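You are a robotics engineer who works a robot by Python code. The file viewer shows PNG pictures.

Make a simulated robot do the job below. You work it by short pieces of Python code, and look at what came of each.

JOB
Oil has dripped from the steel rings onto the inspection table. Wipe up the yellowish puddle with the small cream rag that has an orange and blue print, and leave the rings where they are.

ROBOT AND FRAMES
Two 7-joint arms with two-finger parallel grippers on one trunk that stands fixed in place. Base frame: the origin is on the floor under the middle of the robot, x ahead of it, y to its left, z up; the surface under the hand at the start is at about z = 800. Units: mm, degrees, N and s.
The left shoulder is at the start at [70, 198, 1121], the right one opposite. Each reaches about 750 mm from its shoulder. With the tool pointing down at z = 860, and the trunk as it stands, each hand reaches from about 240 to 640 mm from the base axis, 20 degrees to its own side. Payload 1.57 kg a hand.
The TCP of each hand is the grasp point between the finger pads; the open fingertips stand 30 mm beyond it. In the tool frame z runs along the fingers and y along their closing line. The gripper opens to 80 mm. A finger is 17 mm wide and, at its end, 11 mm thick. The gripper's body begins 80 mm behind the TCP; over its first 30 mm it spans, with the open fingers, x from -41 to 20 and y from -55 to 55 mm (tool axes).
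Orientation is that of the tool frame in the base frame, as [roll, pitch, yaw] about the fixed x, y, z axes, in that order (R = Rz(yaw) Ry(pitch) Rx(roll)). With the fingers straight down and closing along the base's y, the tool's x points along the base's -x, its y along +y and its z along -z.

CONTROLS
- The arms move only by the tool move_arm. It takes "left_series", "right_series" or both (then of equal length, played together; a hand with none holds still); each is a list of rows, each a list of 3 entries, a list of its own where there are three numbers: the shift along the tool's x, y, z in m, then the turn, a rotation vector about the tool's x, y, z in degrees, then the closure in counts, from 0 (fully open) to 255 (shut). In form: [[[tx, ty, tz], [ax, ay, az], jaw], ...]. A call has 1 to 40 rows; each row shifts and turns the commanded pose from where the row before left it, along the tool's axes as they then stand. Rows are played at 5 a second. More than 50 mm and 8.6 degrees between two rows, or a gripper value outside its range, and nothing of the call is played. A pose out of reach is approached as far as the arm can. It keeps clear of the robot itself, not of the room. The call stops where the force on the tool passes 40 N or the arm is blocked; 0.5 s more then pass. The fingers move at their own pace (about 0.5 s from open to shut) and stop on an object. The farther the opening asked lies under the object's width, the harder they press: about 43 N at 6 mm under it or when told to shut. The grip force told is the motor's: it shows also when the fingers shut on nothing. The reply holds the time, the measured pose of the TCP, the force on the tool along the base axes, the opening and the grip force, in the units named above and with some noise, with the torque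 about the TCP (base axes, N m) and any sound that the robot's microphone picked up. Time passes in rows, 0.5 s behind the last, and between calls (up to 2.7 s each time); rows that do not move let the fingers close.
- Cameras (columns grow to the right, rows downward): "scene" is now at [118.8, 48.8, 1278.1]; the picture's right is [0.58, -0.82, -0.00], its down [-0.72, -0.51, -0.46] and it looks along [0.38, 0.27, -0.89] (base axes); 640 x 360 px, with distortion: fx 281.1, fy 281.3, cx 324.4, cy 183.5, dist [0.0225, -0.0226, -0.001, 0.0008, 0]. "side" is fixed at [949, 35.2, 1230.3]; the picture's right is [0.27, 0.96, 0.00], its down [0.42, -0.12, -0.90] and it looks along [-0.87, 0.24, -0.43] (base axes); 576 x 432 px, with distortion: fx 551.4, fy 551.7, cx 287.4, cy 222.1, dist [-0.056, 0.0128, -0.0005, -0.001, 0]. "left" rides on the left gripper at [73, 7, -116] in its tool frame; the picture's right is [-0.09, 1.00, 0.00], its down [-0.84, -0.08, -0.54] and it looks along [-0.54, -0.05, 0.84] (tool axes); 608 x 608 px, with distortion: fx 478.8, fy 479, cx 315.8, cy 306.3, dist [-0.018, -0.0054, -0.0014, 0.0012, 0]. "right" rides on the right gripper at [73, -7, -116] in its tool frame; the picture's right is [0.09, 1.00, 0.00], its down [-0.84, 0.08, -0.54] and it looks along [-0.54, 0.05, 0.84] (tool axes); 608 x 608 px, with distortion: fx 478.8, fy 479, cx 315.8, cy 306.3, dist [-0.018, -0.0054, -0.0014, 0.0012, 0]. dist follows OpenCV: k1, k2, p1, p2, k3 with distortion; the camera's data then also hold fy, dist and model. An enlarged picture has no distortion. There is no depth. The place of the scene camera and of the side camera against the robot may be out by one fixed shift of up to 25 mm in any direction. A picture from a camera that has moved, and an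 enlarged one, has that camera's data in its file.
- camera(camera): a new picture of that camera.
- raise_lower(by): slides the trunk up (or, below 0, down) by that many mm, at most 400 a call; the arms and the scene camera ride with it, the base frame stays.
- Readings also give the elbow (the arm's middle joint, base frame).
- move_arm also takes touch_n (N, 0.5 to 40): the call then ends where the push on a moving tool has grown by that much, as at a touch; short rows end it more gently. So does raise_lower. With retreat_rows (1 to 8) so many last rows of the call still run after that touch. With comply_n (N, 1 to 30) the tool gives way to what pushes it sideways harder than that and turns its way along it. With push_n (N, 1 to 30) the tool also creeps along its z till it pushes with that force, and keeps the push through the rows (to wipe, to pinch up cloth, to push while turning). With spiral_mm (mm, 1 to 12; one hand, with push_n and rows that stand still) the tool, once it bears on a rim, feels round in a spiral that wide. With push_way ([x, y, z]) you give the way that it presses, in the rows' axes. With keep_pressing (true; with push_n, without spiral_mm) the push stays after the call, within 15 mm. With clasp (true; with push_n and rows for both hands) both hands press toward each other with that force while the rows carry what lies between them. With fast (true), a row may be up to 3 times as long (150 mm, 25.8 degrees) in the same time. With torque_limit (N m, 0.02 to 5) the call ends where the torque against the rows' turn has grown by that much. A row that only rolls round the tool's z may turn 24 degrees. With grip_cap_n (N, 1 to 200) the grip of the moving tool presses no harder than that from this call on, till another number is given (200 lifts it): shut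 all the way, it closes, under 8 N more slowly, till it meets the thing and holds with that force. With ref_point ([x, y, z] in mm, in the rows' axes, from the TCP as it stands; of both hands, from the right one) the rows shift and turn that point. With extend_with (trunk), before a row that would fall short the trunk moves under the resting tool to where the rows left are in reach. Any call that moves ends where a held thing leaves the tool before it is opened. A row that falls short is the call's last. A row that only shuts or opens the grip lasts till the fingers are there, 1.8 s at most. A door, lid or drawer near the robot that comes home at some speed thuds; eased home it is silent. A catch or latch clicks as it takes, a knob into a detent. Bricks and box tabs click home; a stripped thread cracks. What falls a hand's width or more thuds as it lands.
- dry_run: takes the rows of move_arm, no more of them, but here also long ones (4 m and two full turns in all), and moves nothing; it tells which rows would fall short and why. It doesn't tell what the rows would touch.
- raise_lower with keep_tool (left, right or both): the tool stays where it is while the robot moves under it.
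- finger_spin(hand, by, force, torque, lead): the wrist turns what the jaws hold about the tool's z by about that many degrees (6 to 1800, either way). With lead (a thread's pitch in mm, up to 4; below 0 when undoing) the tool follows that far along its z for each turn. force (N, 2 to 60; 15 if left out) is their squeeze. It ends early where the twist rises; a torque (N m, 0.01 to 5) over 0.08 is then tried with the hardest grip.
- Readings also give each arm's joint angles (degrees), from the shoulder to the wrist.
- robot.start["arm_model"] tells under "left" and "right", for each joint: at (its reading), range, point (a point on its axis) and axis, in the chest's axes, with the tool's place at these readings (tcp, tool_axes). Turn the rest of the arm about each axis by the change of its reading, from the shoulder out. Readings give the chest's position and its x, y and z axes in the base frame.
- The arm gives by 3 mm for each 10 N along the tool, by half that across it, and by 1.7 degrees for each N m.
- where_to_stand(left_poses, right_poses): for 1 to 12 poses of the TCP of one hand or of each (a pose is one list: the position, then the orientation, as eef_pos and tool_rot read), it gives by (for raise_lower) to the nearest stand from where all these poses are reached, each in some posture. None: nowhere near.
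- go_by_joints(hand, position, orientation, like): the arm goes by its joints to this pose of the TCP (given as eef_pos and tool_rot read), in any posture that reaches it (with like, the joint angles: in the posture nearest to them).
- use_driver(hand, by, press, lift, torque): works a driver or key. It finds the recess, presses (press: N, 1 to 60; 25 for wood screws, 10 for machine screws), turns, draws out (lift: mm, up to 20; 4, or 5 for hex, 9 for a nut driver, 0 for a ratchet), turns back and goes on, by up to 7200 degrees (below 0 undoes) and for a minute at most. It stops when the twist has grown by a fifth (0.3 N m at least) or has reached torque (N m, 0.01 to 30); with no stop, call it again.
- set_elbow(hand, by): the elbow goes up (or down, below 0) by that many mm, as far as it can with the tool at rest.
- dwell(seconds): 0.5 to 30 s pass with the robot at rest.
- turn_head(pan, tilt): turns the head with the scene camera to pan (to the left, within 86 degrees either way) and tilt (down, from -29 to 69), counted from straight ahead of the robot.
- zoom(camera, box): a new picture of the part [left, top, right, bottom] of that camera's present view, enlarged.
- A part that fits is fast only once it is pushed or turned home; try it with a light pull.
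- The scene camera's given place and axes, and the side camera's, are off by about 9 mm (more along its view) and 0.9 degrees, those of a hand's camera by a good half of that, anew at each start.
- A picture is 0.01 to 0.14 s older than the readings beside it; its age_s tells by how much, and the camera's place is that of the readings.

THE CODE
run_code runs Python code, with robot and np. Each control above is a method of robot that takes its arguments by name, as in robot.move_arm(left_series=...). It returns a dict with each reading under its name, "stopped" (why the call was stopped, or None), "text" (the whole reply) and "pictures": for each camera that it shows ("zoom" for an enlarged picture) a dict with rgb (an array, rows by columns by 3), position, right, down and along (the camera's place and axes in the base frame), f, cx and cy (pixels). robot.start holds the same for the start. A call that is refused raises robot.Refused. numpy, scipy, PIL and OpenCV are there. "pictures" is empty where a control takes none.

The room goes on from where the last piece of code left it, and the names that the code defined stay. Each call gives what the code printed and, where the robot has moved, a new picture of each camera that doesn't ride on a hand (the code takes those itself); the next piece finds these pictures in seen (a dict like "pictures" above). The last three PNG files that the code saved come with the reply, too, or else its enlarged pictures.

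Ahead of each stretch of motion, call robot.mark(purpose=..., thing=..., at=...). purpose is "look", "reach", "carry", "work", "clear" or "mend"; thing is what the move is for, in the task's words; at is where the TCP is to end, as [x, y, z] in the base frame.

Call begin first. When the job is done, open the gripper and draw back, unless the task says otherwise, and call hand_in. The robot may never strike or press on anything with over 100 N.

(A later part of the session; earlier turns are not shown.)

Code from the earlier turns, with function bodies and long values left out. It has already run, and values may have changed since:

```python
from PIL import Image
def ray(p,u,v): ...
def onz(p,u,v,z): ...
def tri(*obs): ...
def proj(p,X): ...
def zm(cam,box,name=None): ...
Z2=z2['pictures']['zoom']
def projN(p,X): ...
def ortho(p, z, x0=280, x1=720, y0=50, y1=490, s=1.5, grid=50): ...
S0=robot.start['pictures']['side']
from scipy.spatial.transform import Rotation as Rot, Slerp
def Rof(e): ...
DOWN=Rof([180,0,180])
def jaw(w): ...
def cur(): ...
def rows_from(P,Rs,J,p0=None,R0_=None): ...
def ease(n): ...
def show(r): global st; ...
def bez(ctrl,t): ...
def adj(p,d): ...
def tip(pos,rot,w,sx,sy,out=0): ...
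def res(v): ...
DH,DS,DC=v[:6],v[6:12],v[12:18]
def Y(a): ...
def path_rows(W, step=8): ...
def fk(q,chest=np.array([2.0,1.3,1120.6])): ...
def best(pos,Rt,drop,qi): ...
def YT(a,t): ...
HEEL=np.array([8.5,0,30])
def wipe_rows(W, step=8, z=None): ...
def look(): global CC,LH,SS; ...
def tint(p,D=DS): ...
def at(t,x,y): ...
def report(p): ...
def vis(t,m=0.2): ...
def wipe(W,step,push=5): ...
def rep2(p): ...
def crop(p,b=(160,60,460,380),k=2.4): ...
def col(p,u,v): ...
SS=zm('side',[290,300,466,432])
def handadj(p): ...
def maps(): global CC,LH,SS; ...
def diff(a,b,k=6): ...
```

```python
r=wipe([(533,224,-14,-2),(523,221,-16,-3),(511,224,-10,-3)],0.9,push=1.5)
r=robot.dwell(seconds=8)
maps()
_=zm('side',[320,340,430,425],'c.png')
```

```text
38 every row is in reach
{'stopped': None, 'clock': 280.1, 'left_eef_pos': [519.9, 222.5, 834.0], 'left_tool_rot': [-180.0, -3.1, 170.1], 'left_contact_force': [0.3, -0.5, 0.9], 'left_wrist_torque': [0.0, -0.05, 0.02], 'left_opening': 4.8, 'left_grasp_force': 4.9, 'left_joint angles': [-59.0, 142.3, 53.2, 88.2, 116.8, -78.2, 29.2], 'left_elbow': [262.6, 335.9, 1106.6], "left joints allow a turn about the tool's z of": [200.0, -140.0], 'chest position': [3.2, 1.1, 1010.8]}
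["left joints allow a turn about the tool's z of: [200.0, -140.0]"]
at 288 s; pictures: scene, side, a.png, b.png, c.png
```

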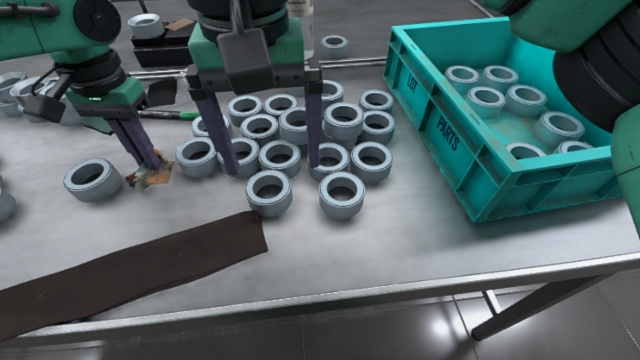

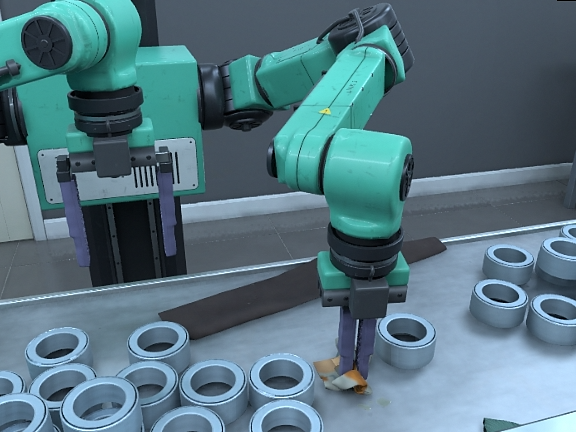

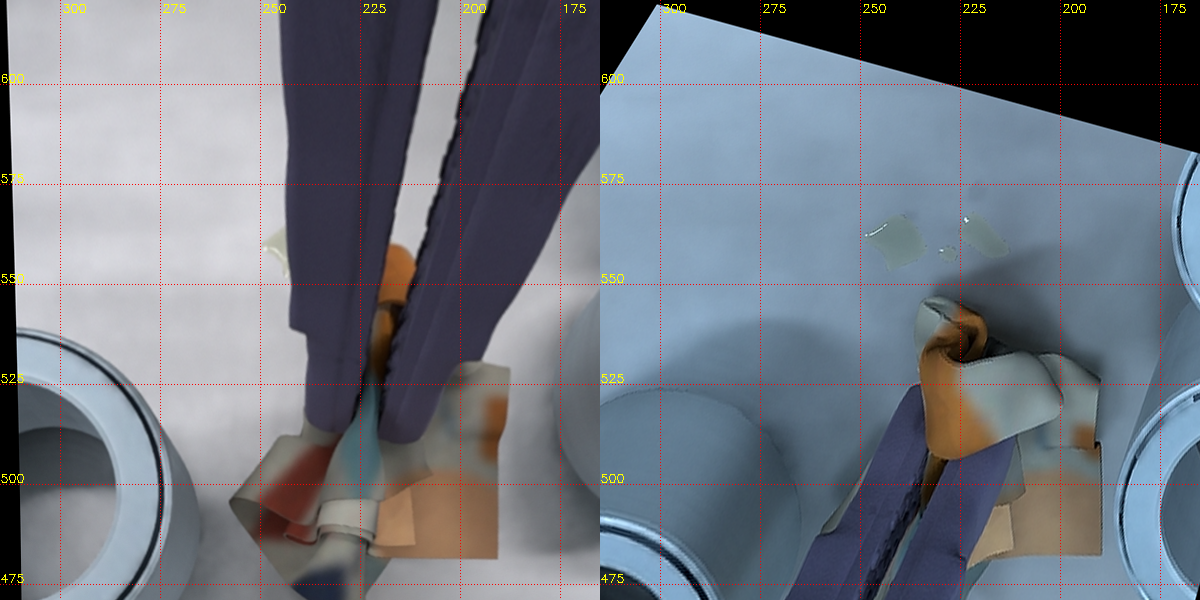

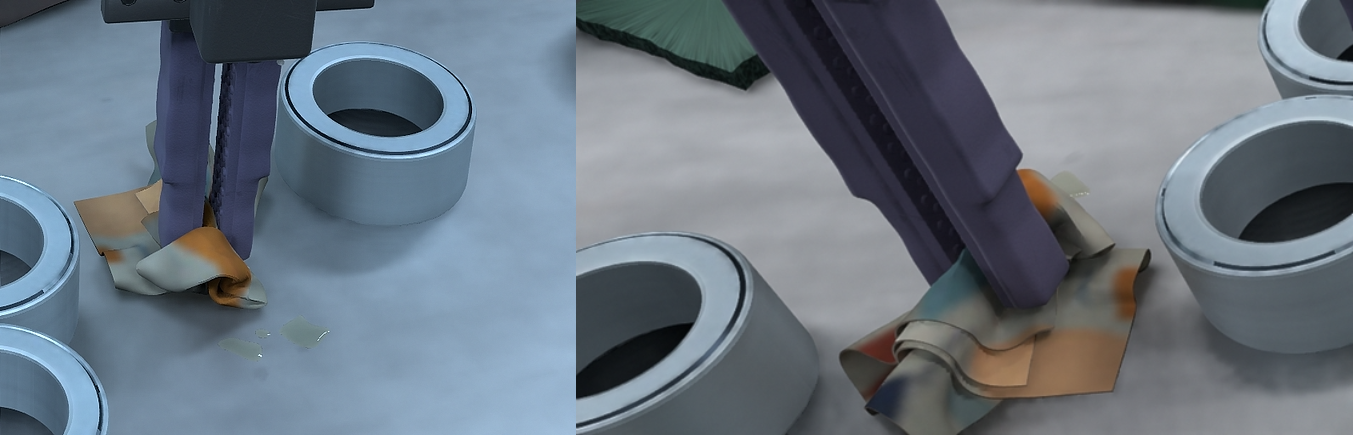

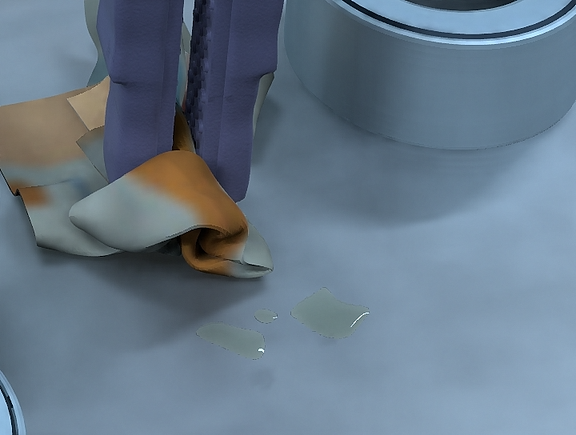

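```python
r=wipe([(535,222,-10,2),(554,222,-8,5)],4,push=2)
r=wipe([(562,228,-4,6),(562,242,4,6),(560,256,12,6)],1.0,push=2)
r=robot.dwell(seconds=8)
maps()
```

```text
12 every row is in reach
{'stopped': None, 'clock': 290.9, 'left_eef_pos': [558.1, 220.9, 834.4], 'left_tool_rot': [179.8, 4.5, 171.8], 'left_contact_force': [-0.7, -0.5, 2.1], 'left_wrist_torque': [-0.02, 0.03, 0.0], 'left_opening': 4.8, 'left_grasp_force': 4.8, 'left_joint angles': [-61.0, 144.3, 53.4, 83.8, 113.4, -71.5, 29.7], 'left_elbow': [268.7, 325.8, 1102.9], "left joints allow a turn about the tool's z of": [200.0, -140.0], 'chest position': [2.9, 1.0, 1010.8]}
["left joints allow a turn about the tool's z of: [200.0, -140.0]"]
40 every row is in reach
{'stopped': None, 'clock': 299.4, 'left_eef_pos': [566.6, 257.5, 833.6], 'left_tool_rot': [-179.7, 6.3, -167.7], 'left_contact_force': [0.6, 0.2, 1.0], 'left_wrist_torque': [-0.03, 0.0, 0.02], 'left_opening': 4.8, 'left_grasp_force': 4.8, 'left_joint angles': [-59.2, 142.5, 49.3, 82.4, 112.8, -69.6, 46.1], 'left_elbow': [259.8, 333.3, 1102.2], "left joints allow a turn about the tool's z of": [220.0, -120.0], 'chest position': [2.9, 1.0, 1010.8]}
["left joints allow a turn about the tool's z of: [220.0, -120.0]"]
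at 307 s; pictures: scene, side, a.png, b.png, c.png
```

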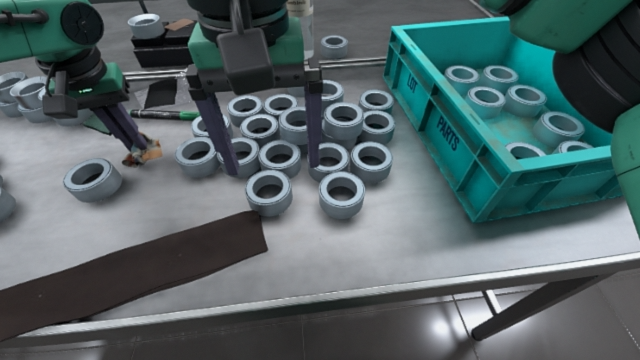

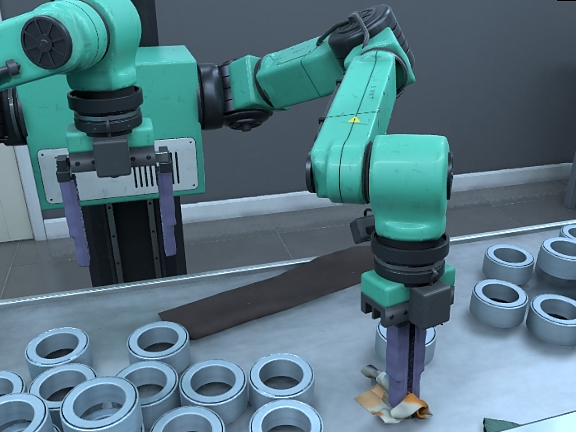

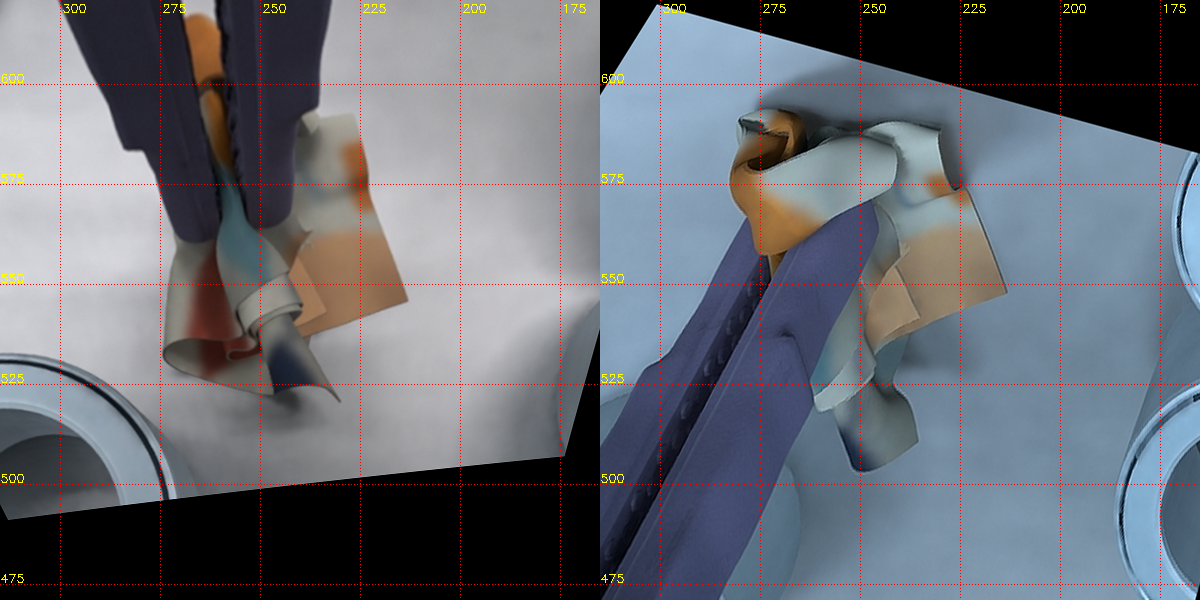

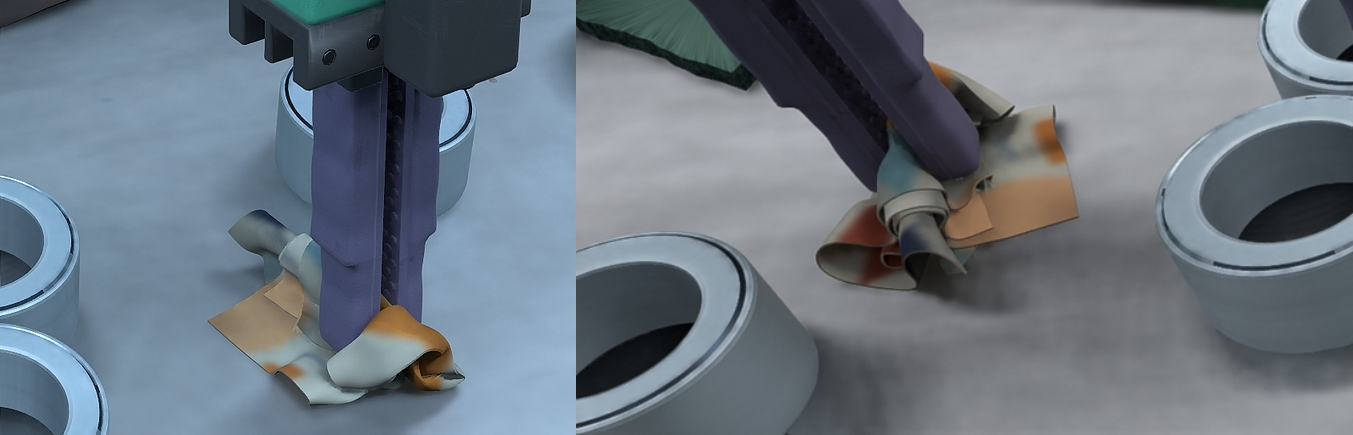

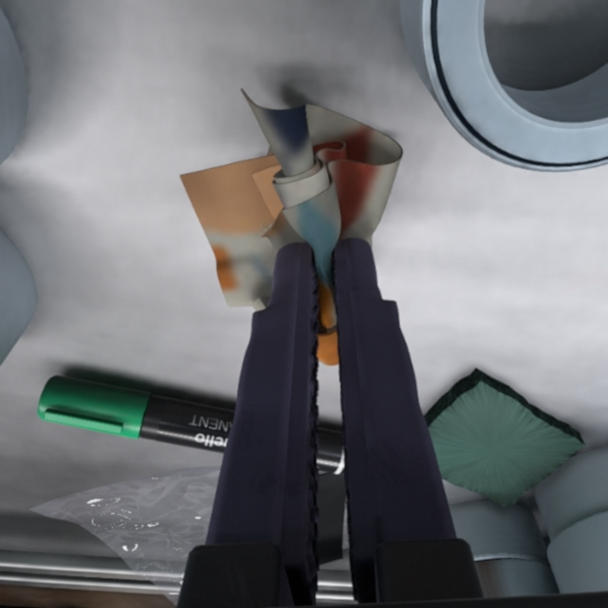

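```python
p,R=cur();tgt=np.array([490,238,892.])
n=10;e=ease(n)
P=bez([p,p+[0,0,50],[545,240,892],tgt],e)
sl=Slerp([0,1],Rot.concatenate([R,YT(5,2)]))
rows=rows_from(P,[sl(a) for a in e],[255]*n)
t=robot.dry_run(left_series=rows)['text'];print(t);assert t.startswith('every')
robot.mark(purpose='carry',thing='small cream rag',at=tgt.tolist())
r=robot.move_arm(left_series=rows);show(r)
maps()
_=zm('side',[320,345,435,432],'d.png')
```

```text
every row is in reach
{'stopped': None, 'clock': 309.8, 'left_eef_pos': [489.9, 237.6, 891.0], 'left_tool_rot': [179.7, 1.9, -174.8], 'left_contact_force': [0.2, 0.5, 0.0], 'left_wrist_torque': [-0.02, -0.01, 0.03], 'left_opening': 4.8, 'left_grasp_force': 5.0, 'left_joint angles': [-44.2, 133.4, 49.5, 102.0, 116.6, -79.5, 47.6], 'left_elbow': [214.2, 366.2, 1132.8], "left joints allow a turn about the tool's z of": [220.0, -130.0], 'chest position': [3.0, 1.3, 1010.8]}
["left joints allow a turn about the tool's z of: [220.0, -130.0]"]
at 310 s; pictures: scene, side, b.png, c.png, d.png
```

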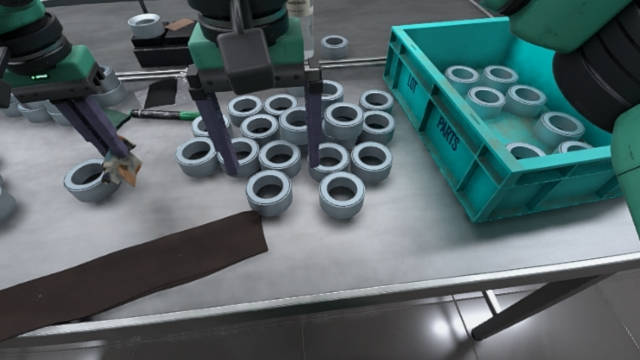

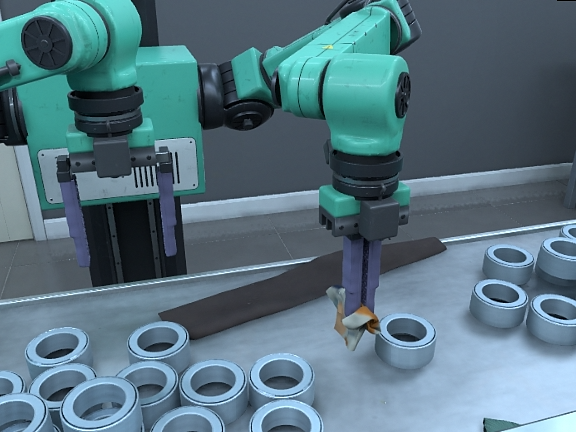

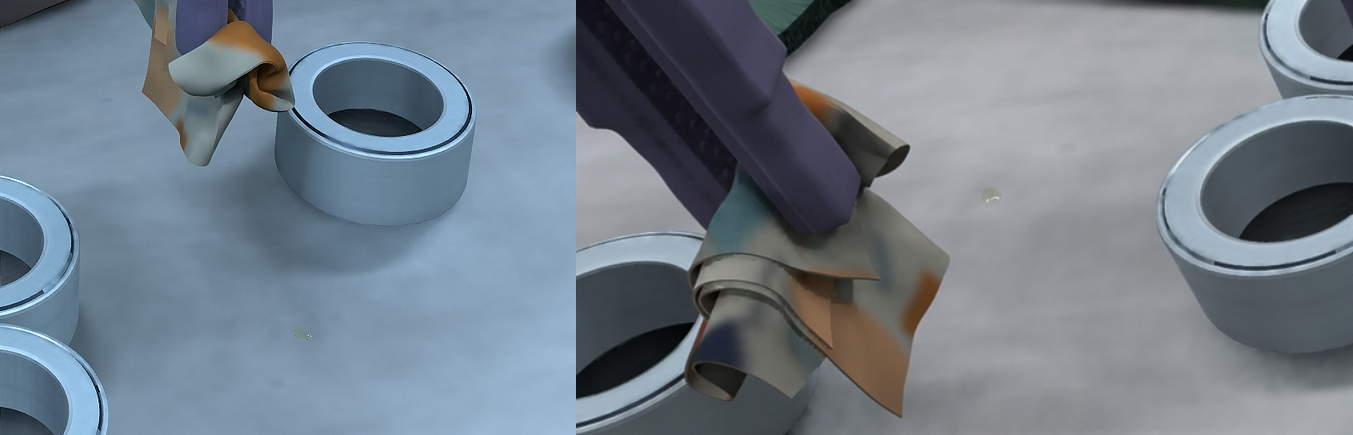

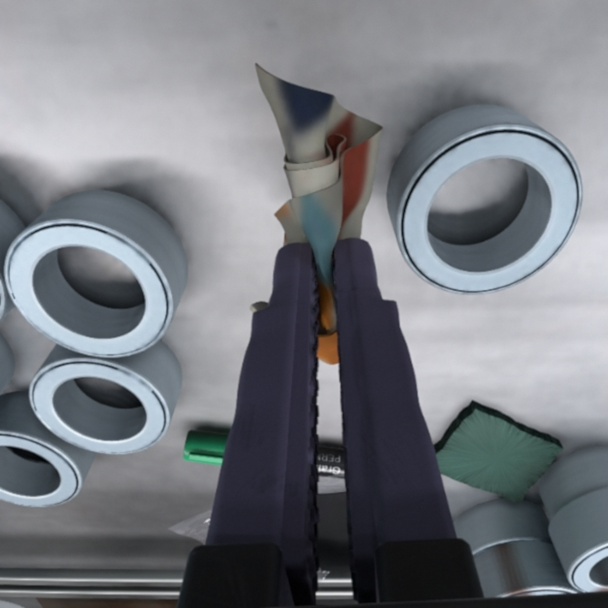

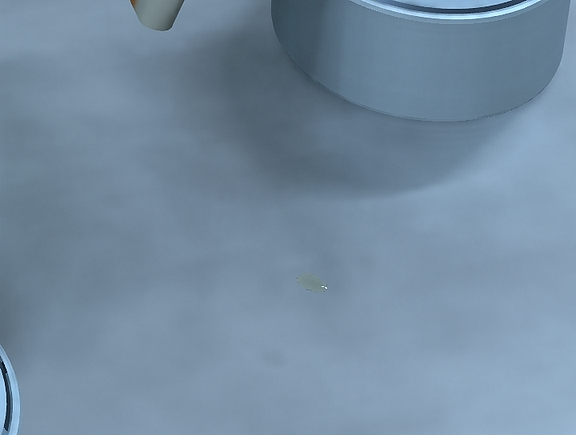

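```python
sp=onz(adj(SS,DS),301,334,800.5);print(sp)
p,R=cur();Q=YT(0,4);tgt=np.array([sp[0]-3,sp[1]-10,804.5])-Q.apply(HEEL)
n=12;e=ease(n)
P=bez([p,[545,212,888],[tgt[0],tgt[1]-16,855],tgt],e)
sl=Slerp([0,1],Rot.concatenate([R,Q]))
rows=rows_from(P,[sl(a) for a in e],[255]*n)
t=robot.dry_run(left_series=rows)['text'];print(t,tgt);assert t.startswith('every')
robot.mark(purpose='work',thing='last speck of the yellowish puddle',at=tgt.round().tolist())
r=robot.move_arm(left_series=rows);show(r)
r=wipe([(sp[0]+2,sp[1]-2,2,5),(sp[0]+3,sp[1]+6,4,6)],0.6,push=1.5)
r=robot.dwell(seconds=6)
maps()
```

```text
[561.23548026 239.75350416 800.5       ]
every row is in reach [564.62208047 229.75350416 835.01985153]
{'stopped': None, 'clock': 312.5, 'left_eef_pos': [565.1, 230.1, 835.0], 'left_tool_rot': [-179.5, 3.9, 179.7], 'left_contact_force': [0.9, -0.5, 1.1], 'left_wrist_torque': [0.0, 0.01, 0.02], 'left_opening': 4.8, 'left_grasp_force': 4.8, 'left_joint angles': [-61.0, 145.8, 52.2, 79.8, 115.7, -72.3, 34.4], 'left_elbow': [268.5, 321.5, 1103.2], "left joints allow a turn about the tool's z of": [200.0, -130.0], 'chest position': [3.2, 1.2, 1010.8]}
["left joints allow a turn about the tool's z of: [200.0, -130.0]"]
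29 every row is in reach
{'stopped': None, 'clock': 318.8, 'left_eef_pos': [569.0, 246.3, 832.5], 'left_tool_rot': [180.0, 6.1, -175.7], 'left_contact_force': [-0.3, -0.1, 1.8], 'left_wrist_torque': [-0.01, -0.01, 0.01], 'left_opening': 4.8, 'left_grasp_force': 5.3, 'left_joint angles': [-60.1, 144.2, 50.2, 81.1, 113.7, -69.7, 38.5], 'left_elbow': [261.8, 328.1, 1102.4], "left joints allow a turn about the tool's z of": [210.0, -130.0], 'chest position': [2.9, 1.1, 1010.8]}
["left joints allow a turn about the tool's z of: [210.0, -130.0]"]
at 325 s; pictures: scene, side, a.png, b.png, c.png
```

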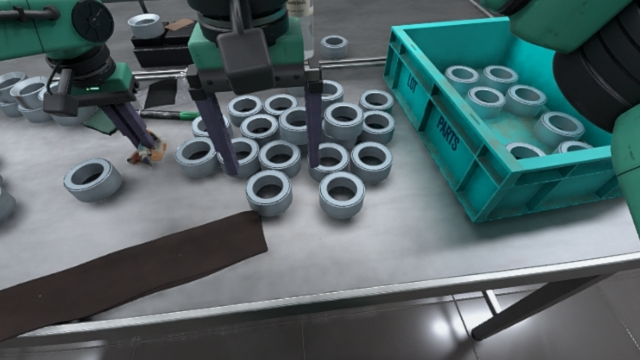

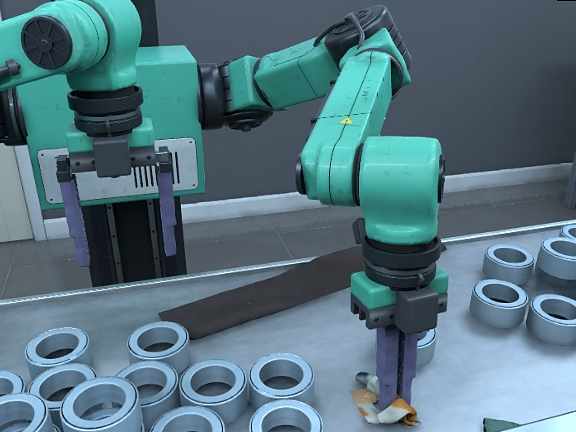

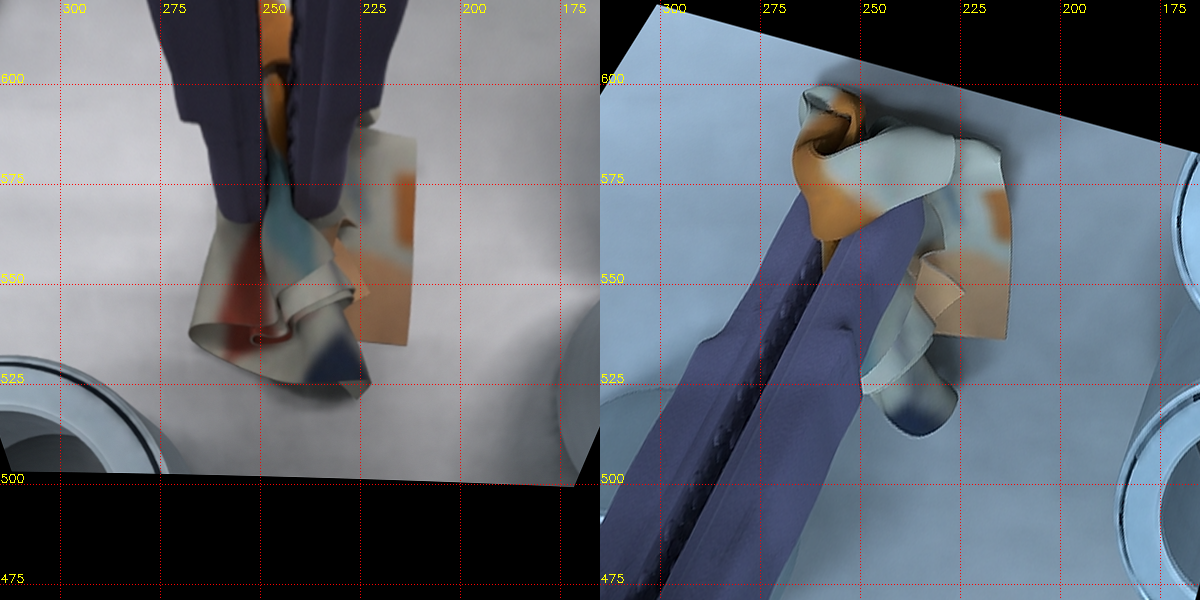

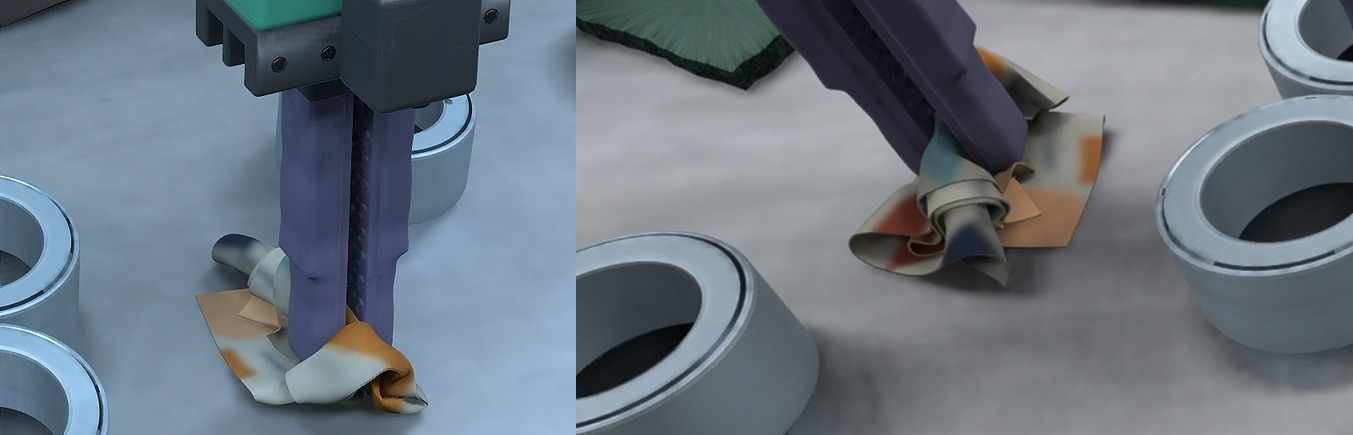

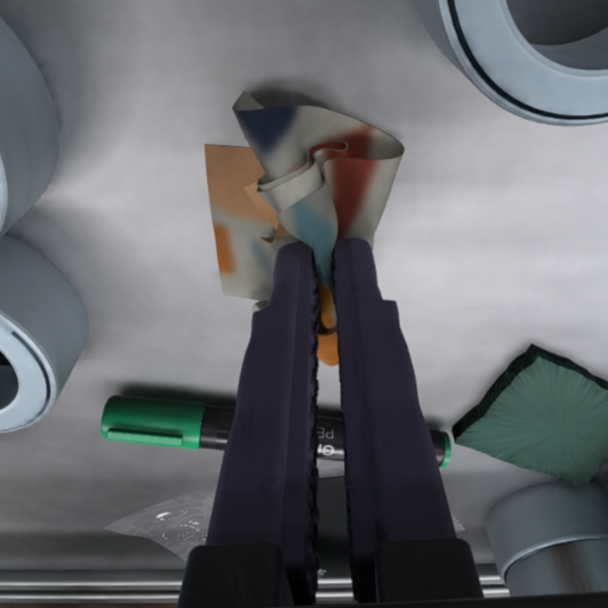

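```python
p,R=cur();tgt=np.array([396,263,835.])
n=16;e=ease(n)
P=bez([p,p+[0,-8,65],[480,215,900],[396,250,900],tgt],e)
sl=Slerp([0,1],Rot.concatenate([R,DOWN]))
rows=rows_from(P,[sl(a) for a in e],[255]*n)
t=robot.dry_run(left_series=rows)['text'];print(t);assert t.startswith('every')
robot.mark(purpose='carry',thing='small cream rag',at=tgt.tolist())
r=robot.move_arm(left_series=rows);show(r)
Image.fromarray(robot.camera(camera='left')['pictures']['left']['rgb']).save('a.png')
ZF=zm('side',[270,250,470,432],'b.png')
_=zm('scene',[85,112,215,190],'c.png')
```

```text
every row is in reach
{'stopped': None, 'clock': 328.2, 'left_eef_pos': [395.8, 262.5, 836.0], 'left_tool_rot': [179.8, 0.2, -179.9], 'left_contact_force': [0.1, -0.6, -0.2], 'left_wrist_torque': [0.0, -0.01, 0.0], 'left_opening': 5.3, 'left_grasp_force': 5.6, 'left_joint angles': [-33.6, 111.5, 37.4, 128.9, 104.7, -80.4, 50.4], 'left_elbow': [148.9, 422.4, 1089.1], "left joints allow a turn about the tool's z of": [220.0, -130.0], 'chest position': [2.9, 0.8, 1010.3]}
["left joints allow a turn about the tool's z of: [220.0, -130.0]"]
at 328 s; pictures: scene, side, a.png, b.png, c.png
```

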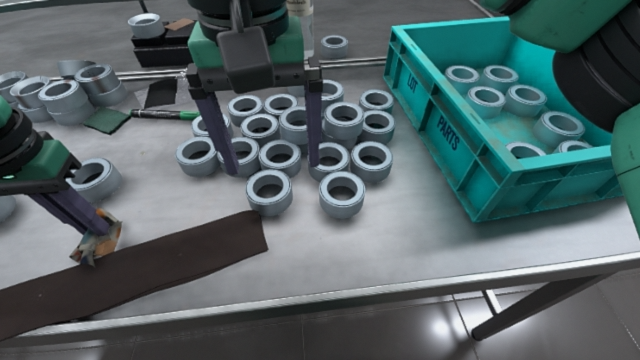

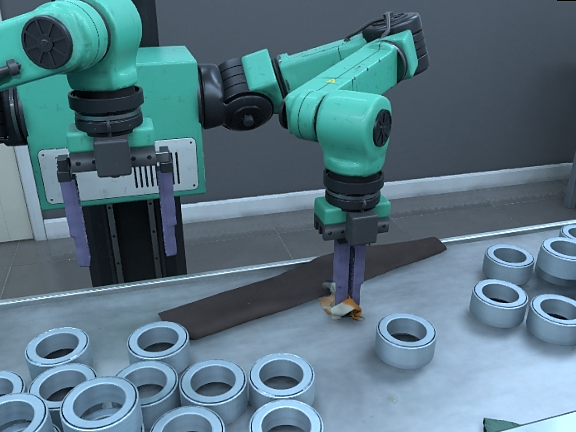

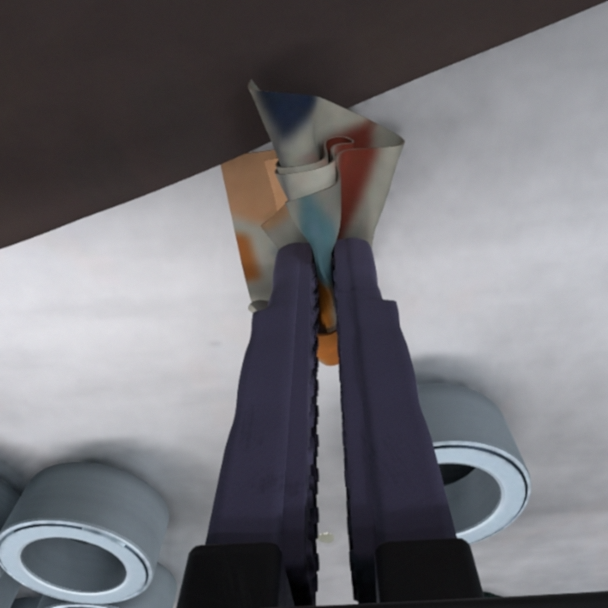

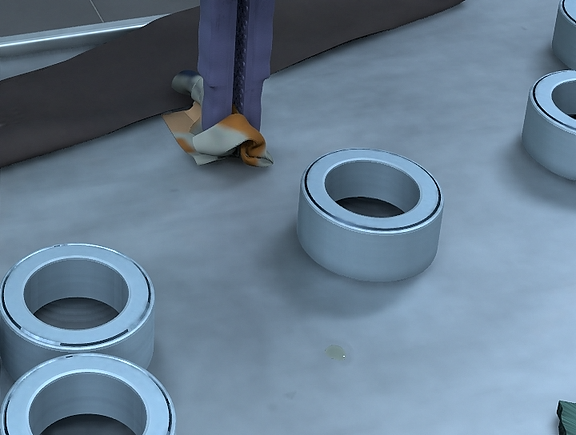

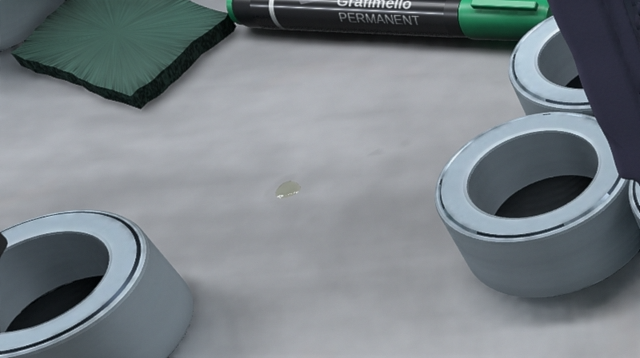

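```python
p,R=cur();tgt=np.array([385,280,965.])
n=8;e=ease(n)
P=[p,p,p+[0,0,1]]+list(bez([p+[0,0,1],p+[0,0,80],tgt],e))
J=[jaw(22),jaw(40),jaw(45)]+list(jaw(45)*(1-e))
rows=rows_from(P,[DOWN]*len(P),J)
t=robot.dry_run(left_series=rows)['text'];print(t);assert t.startswith('every')
robot.mark(purpose='clear',thing='small cream rag',at=tgt.tolist())
r=robot.move_arm(left_series=rows);show(r)
LF=robot.camera(camera='left')['pictures']['left']
Image.fromarray(LF['rgb']).save('a.png')
ZF=zm('side',[270,250,470,432])
Image.fromarray(np.hstack([Z2['rgb'],ZF['rgb']])).save('b.png')
SF=robot.camera(camera='side')['pictures']['side']
Image.fromarray(diff(S0,SF,3)).save('c.png')
for nm,q in(('start',Z2),('end',ZF)):
    t=tint(q)[int((621-590)*4):int((621-500)*4),int((315-295)*4):int((315-198)*4)]
    print(nm,'oil area mm2',(t>0.05).sum()/16)
```

```text
every row is in reach
{'stopped': None, 'clock': 335.5, 'left_eef_pos': [385.9, 280.1, 964.1], 'left_tool_rot': [180.0, 0.0, 179.6], 'left_contact_force': [0.2, -0.5, -0.1], 'left_wrist_torque': [0.01, 0.0, 0.03], 'left_opening': 78.4, 'left_grasp_force': 0.0, 'left_joint angles': [-19.3, 114.0, 45.8, 118.9, 121.8, -98.8, 44.4], 'left_elbow': [128.0, 418.1, 1118.5], "left joints allow a turn about the tool's z of": [220.0, -140.0], 'chest position': [2.9, 0.8, 1010.3]}
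["left joints allow a turn about the tool's z of: [220.0, -140.0]"]
start oil area mm2 3291.8125
end oil area mm2 62.0625
at 336 s; pictures: scene, side, a.png, b.png, c.png
```

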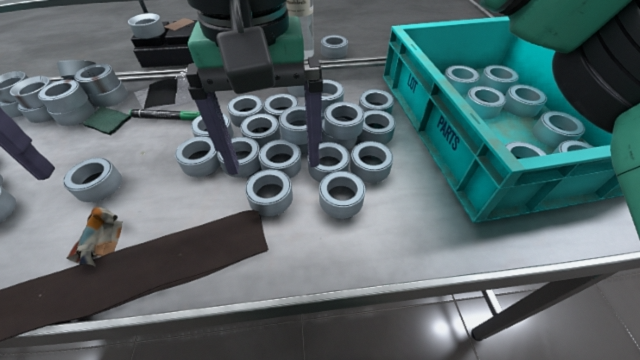

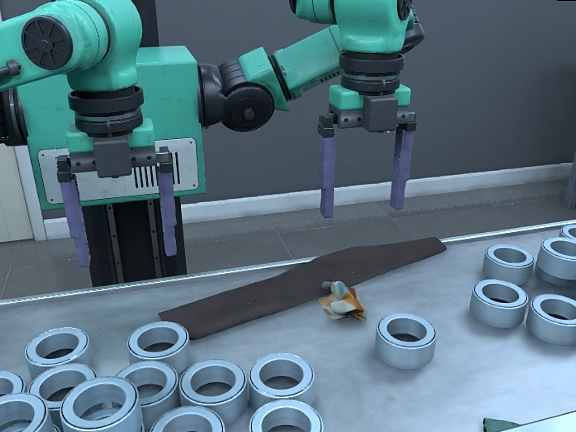

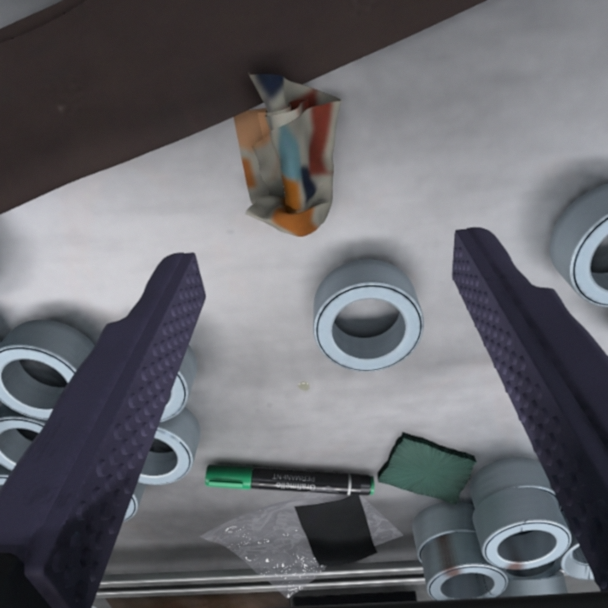

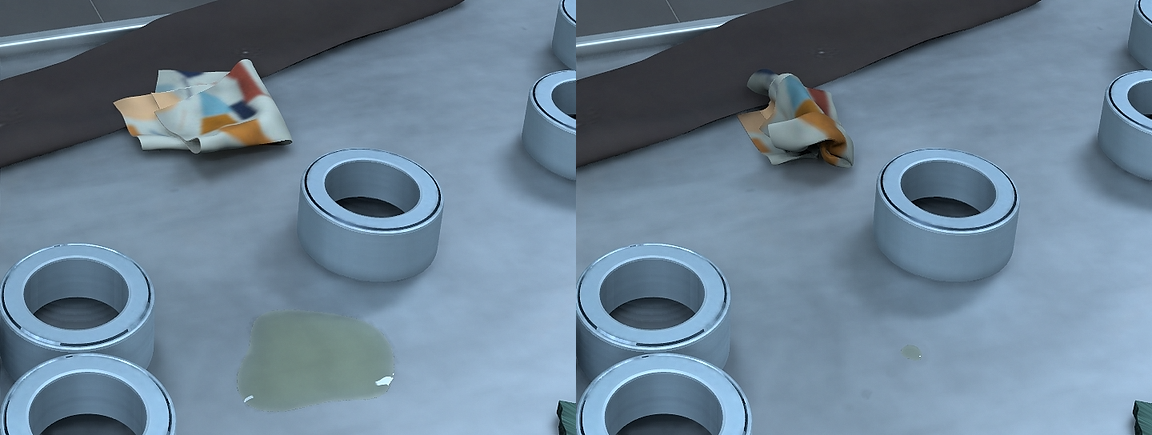

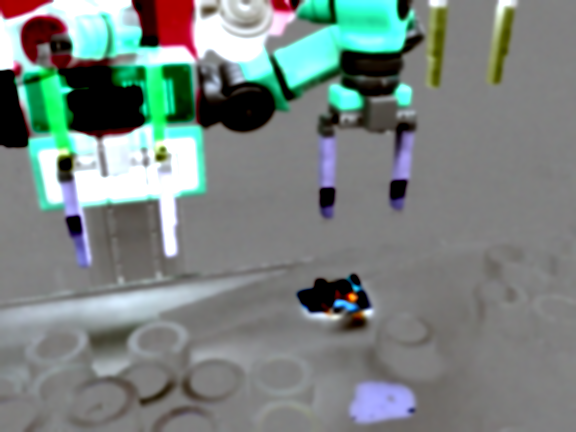

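Request:
hand_in()

```text
Handed in.
```

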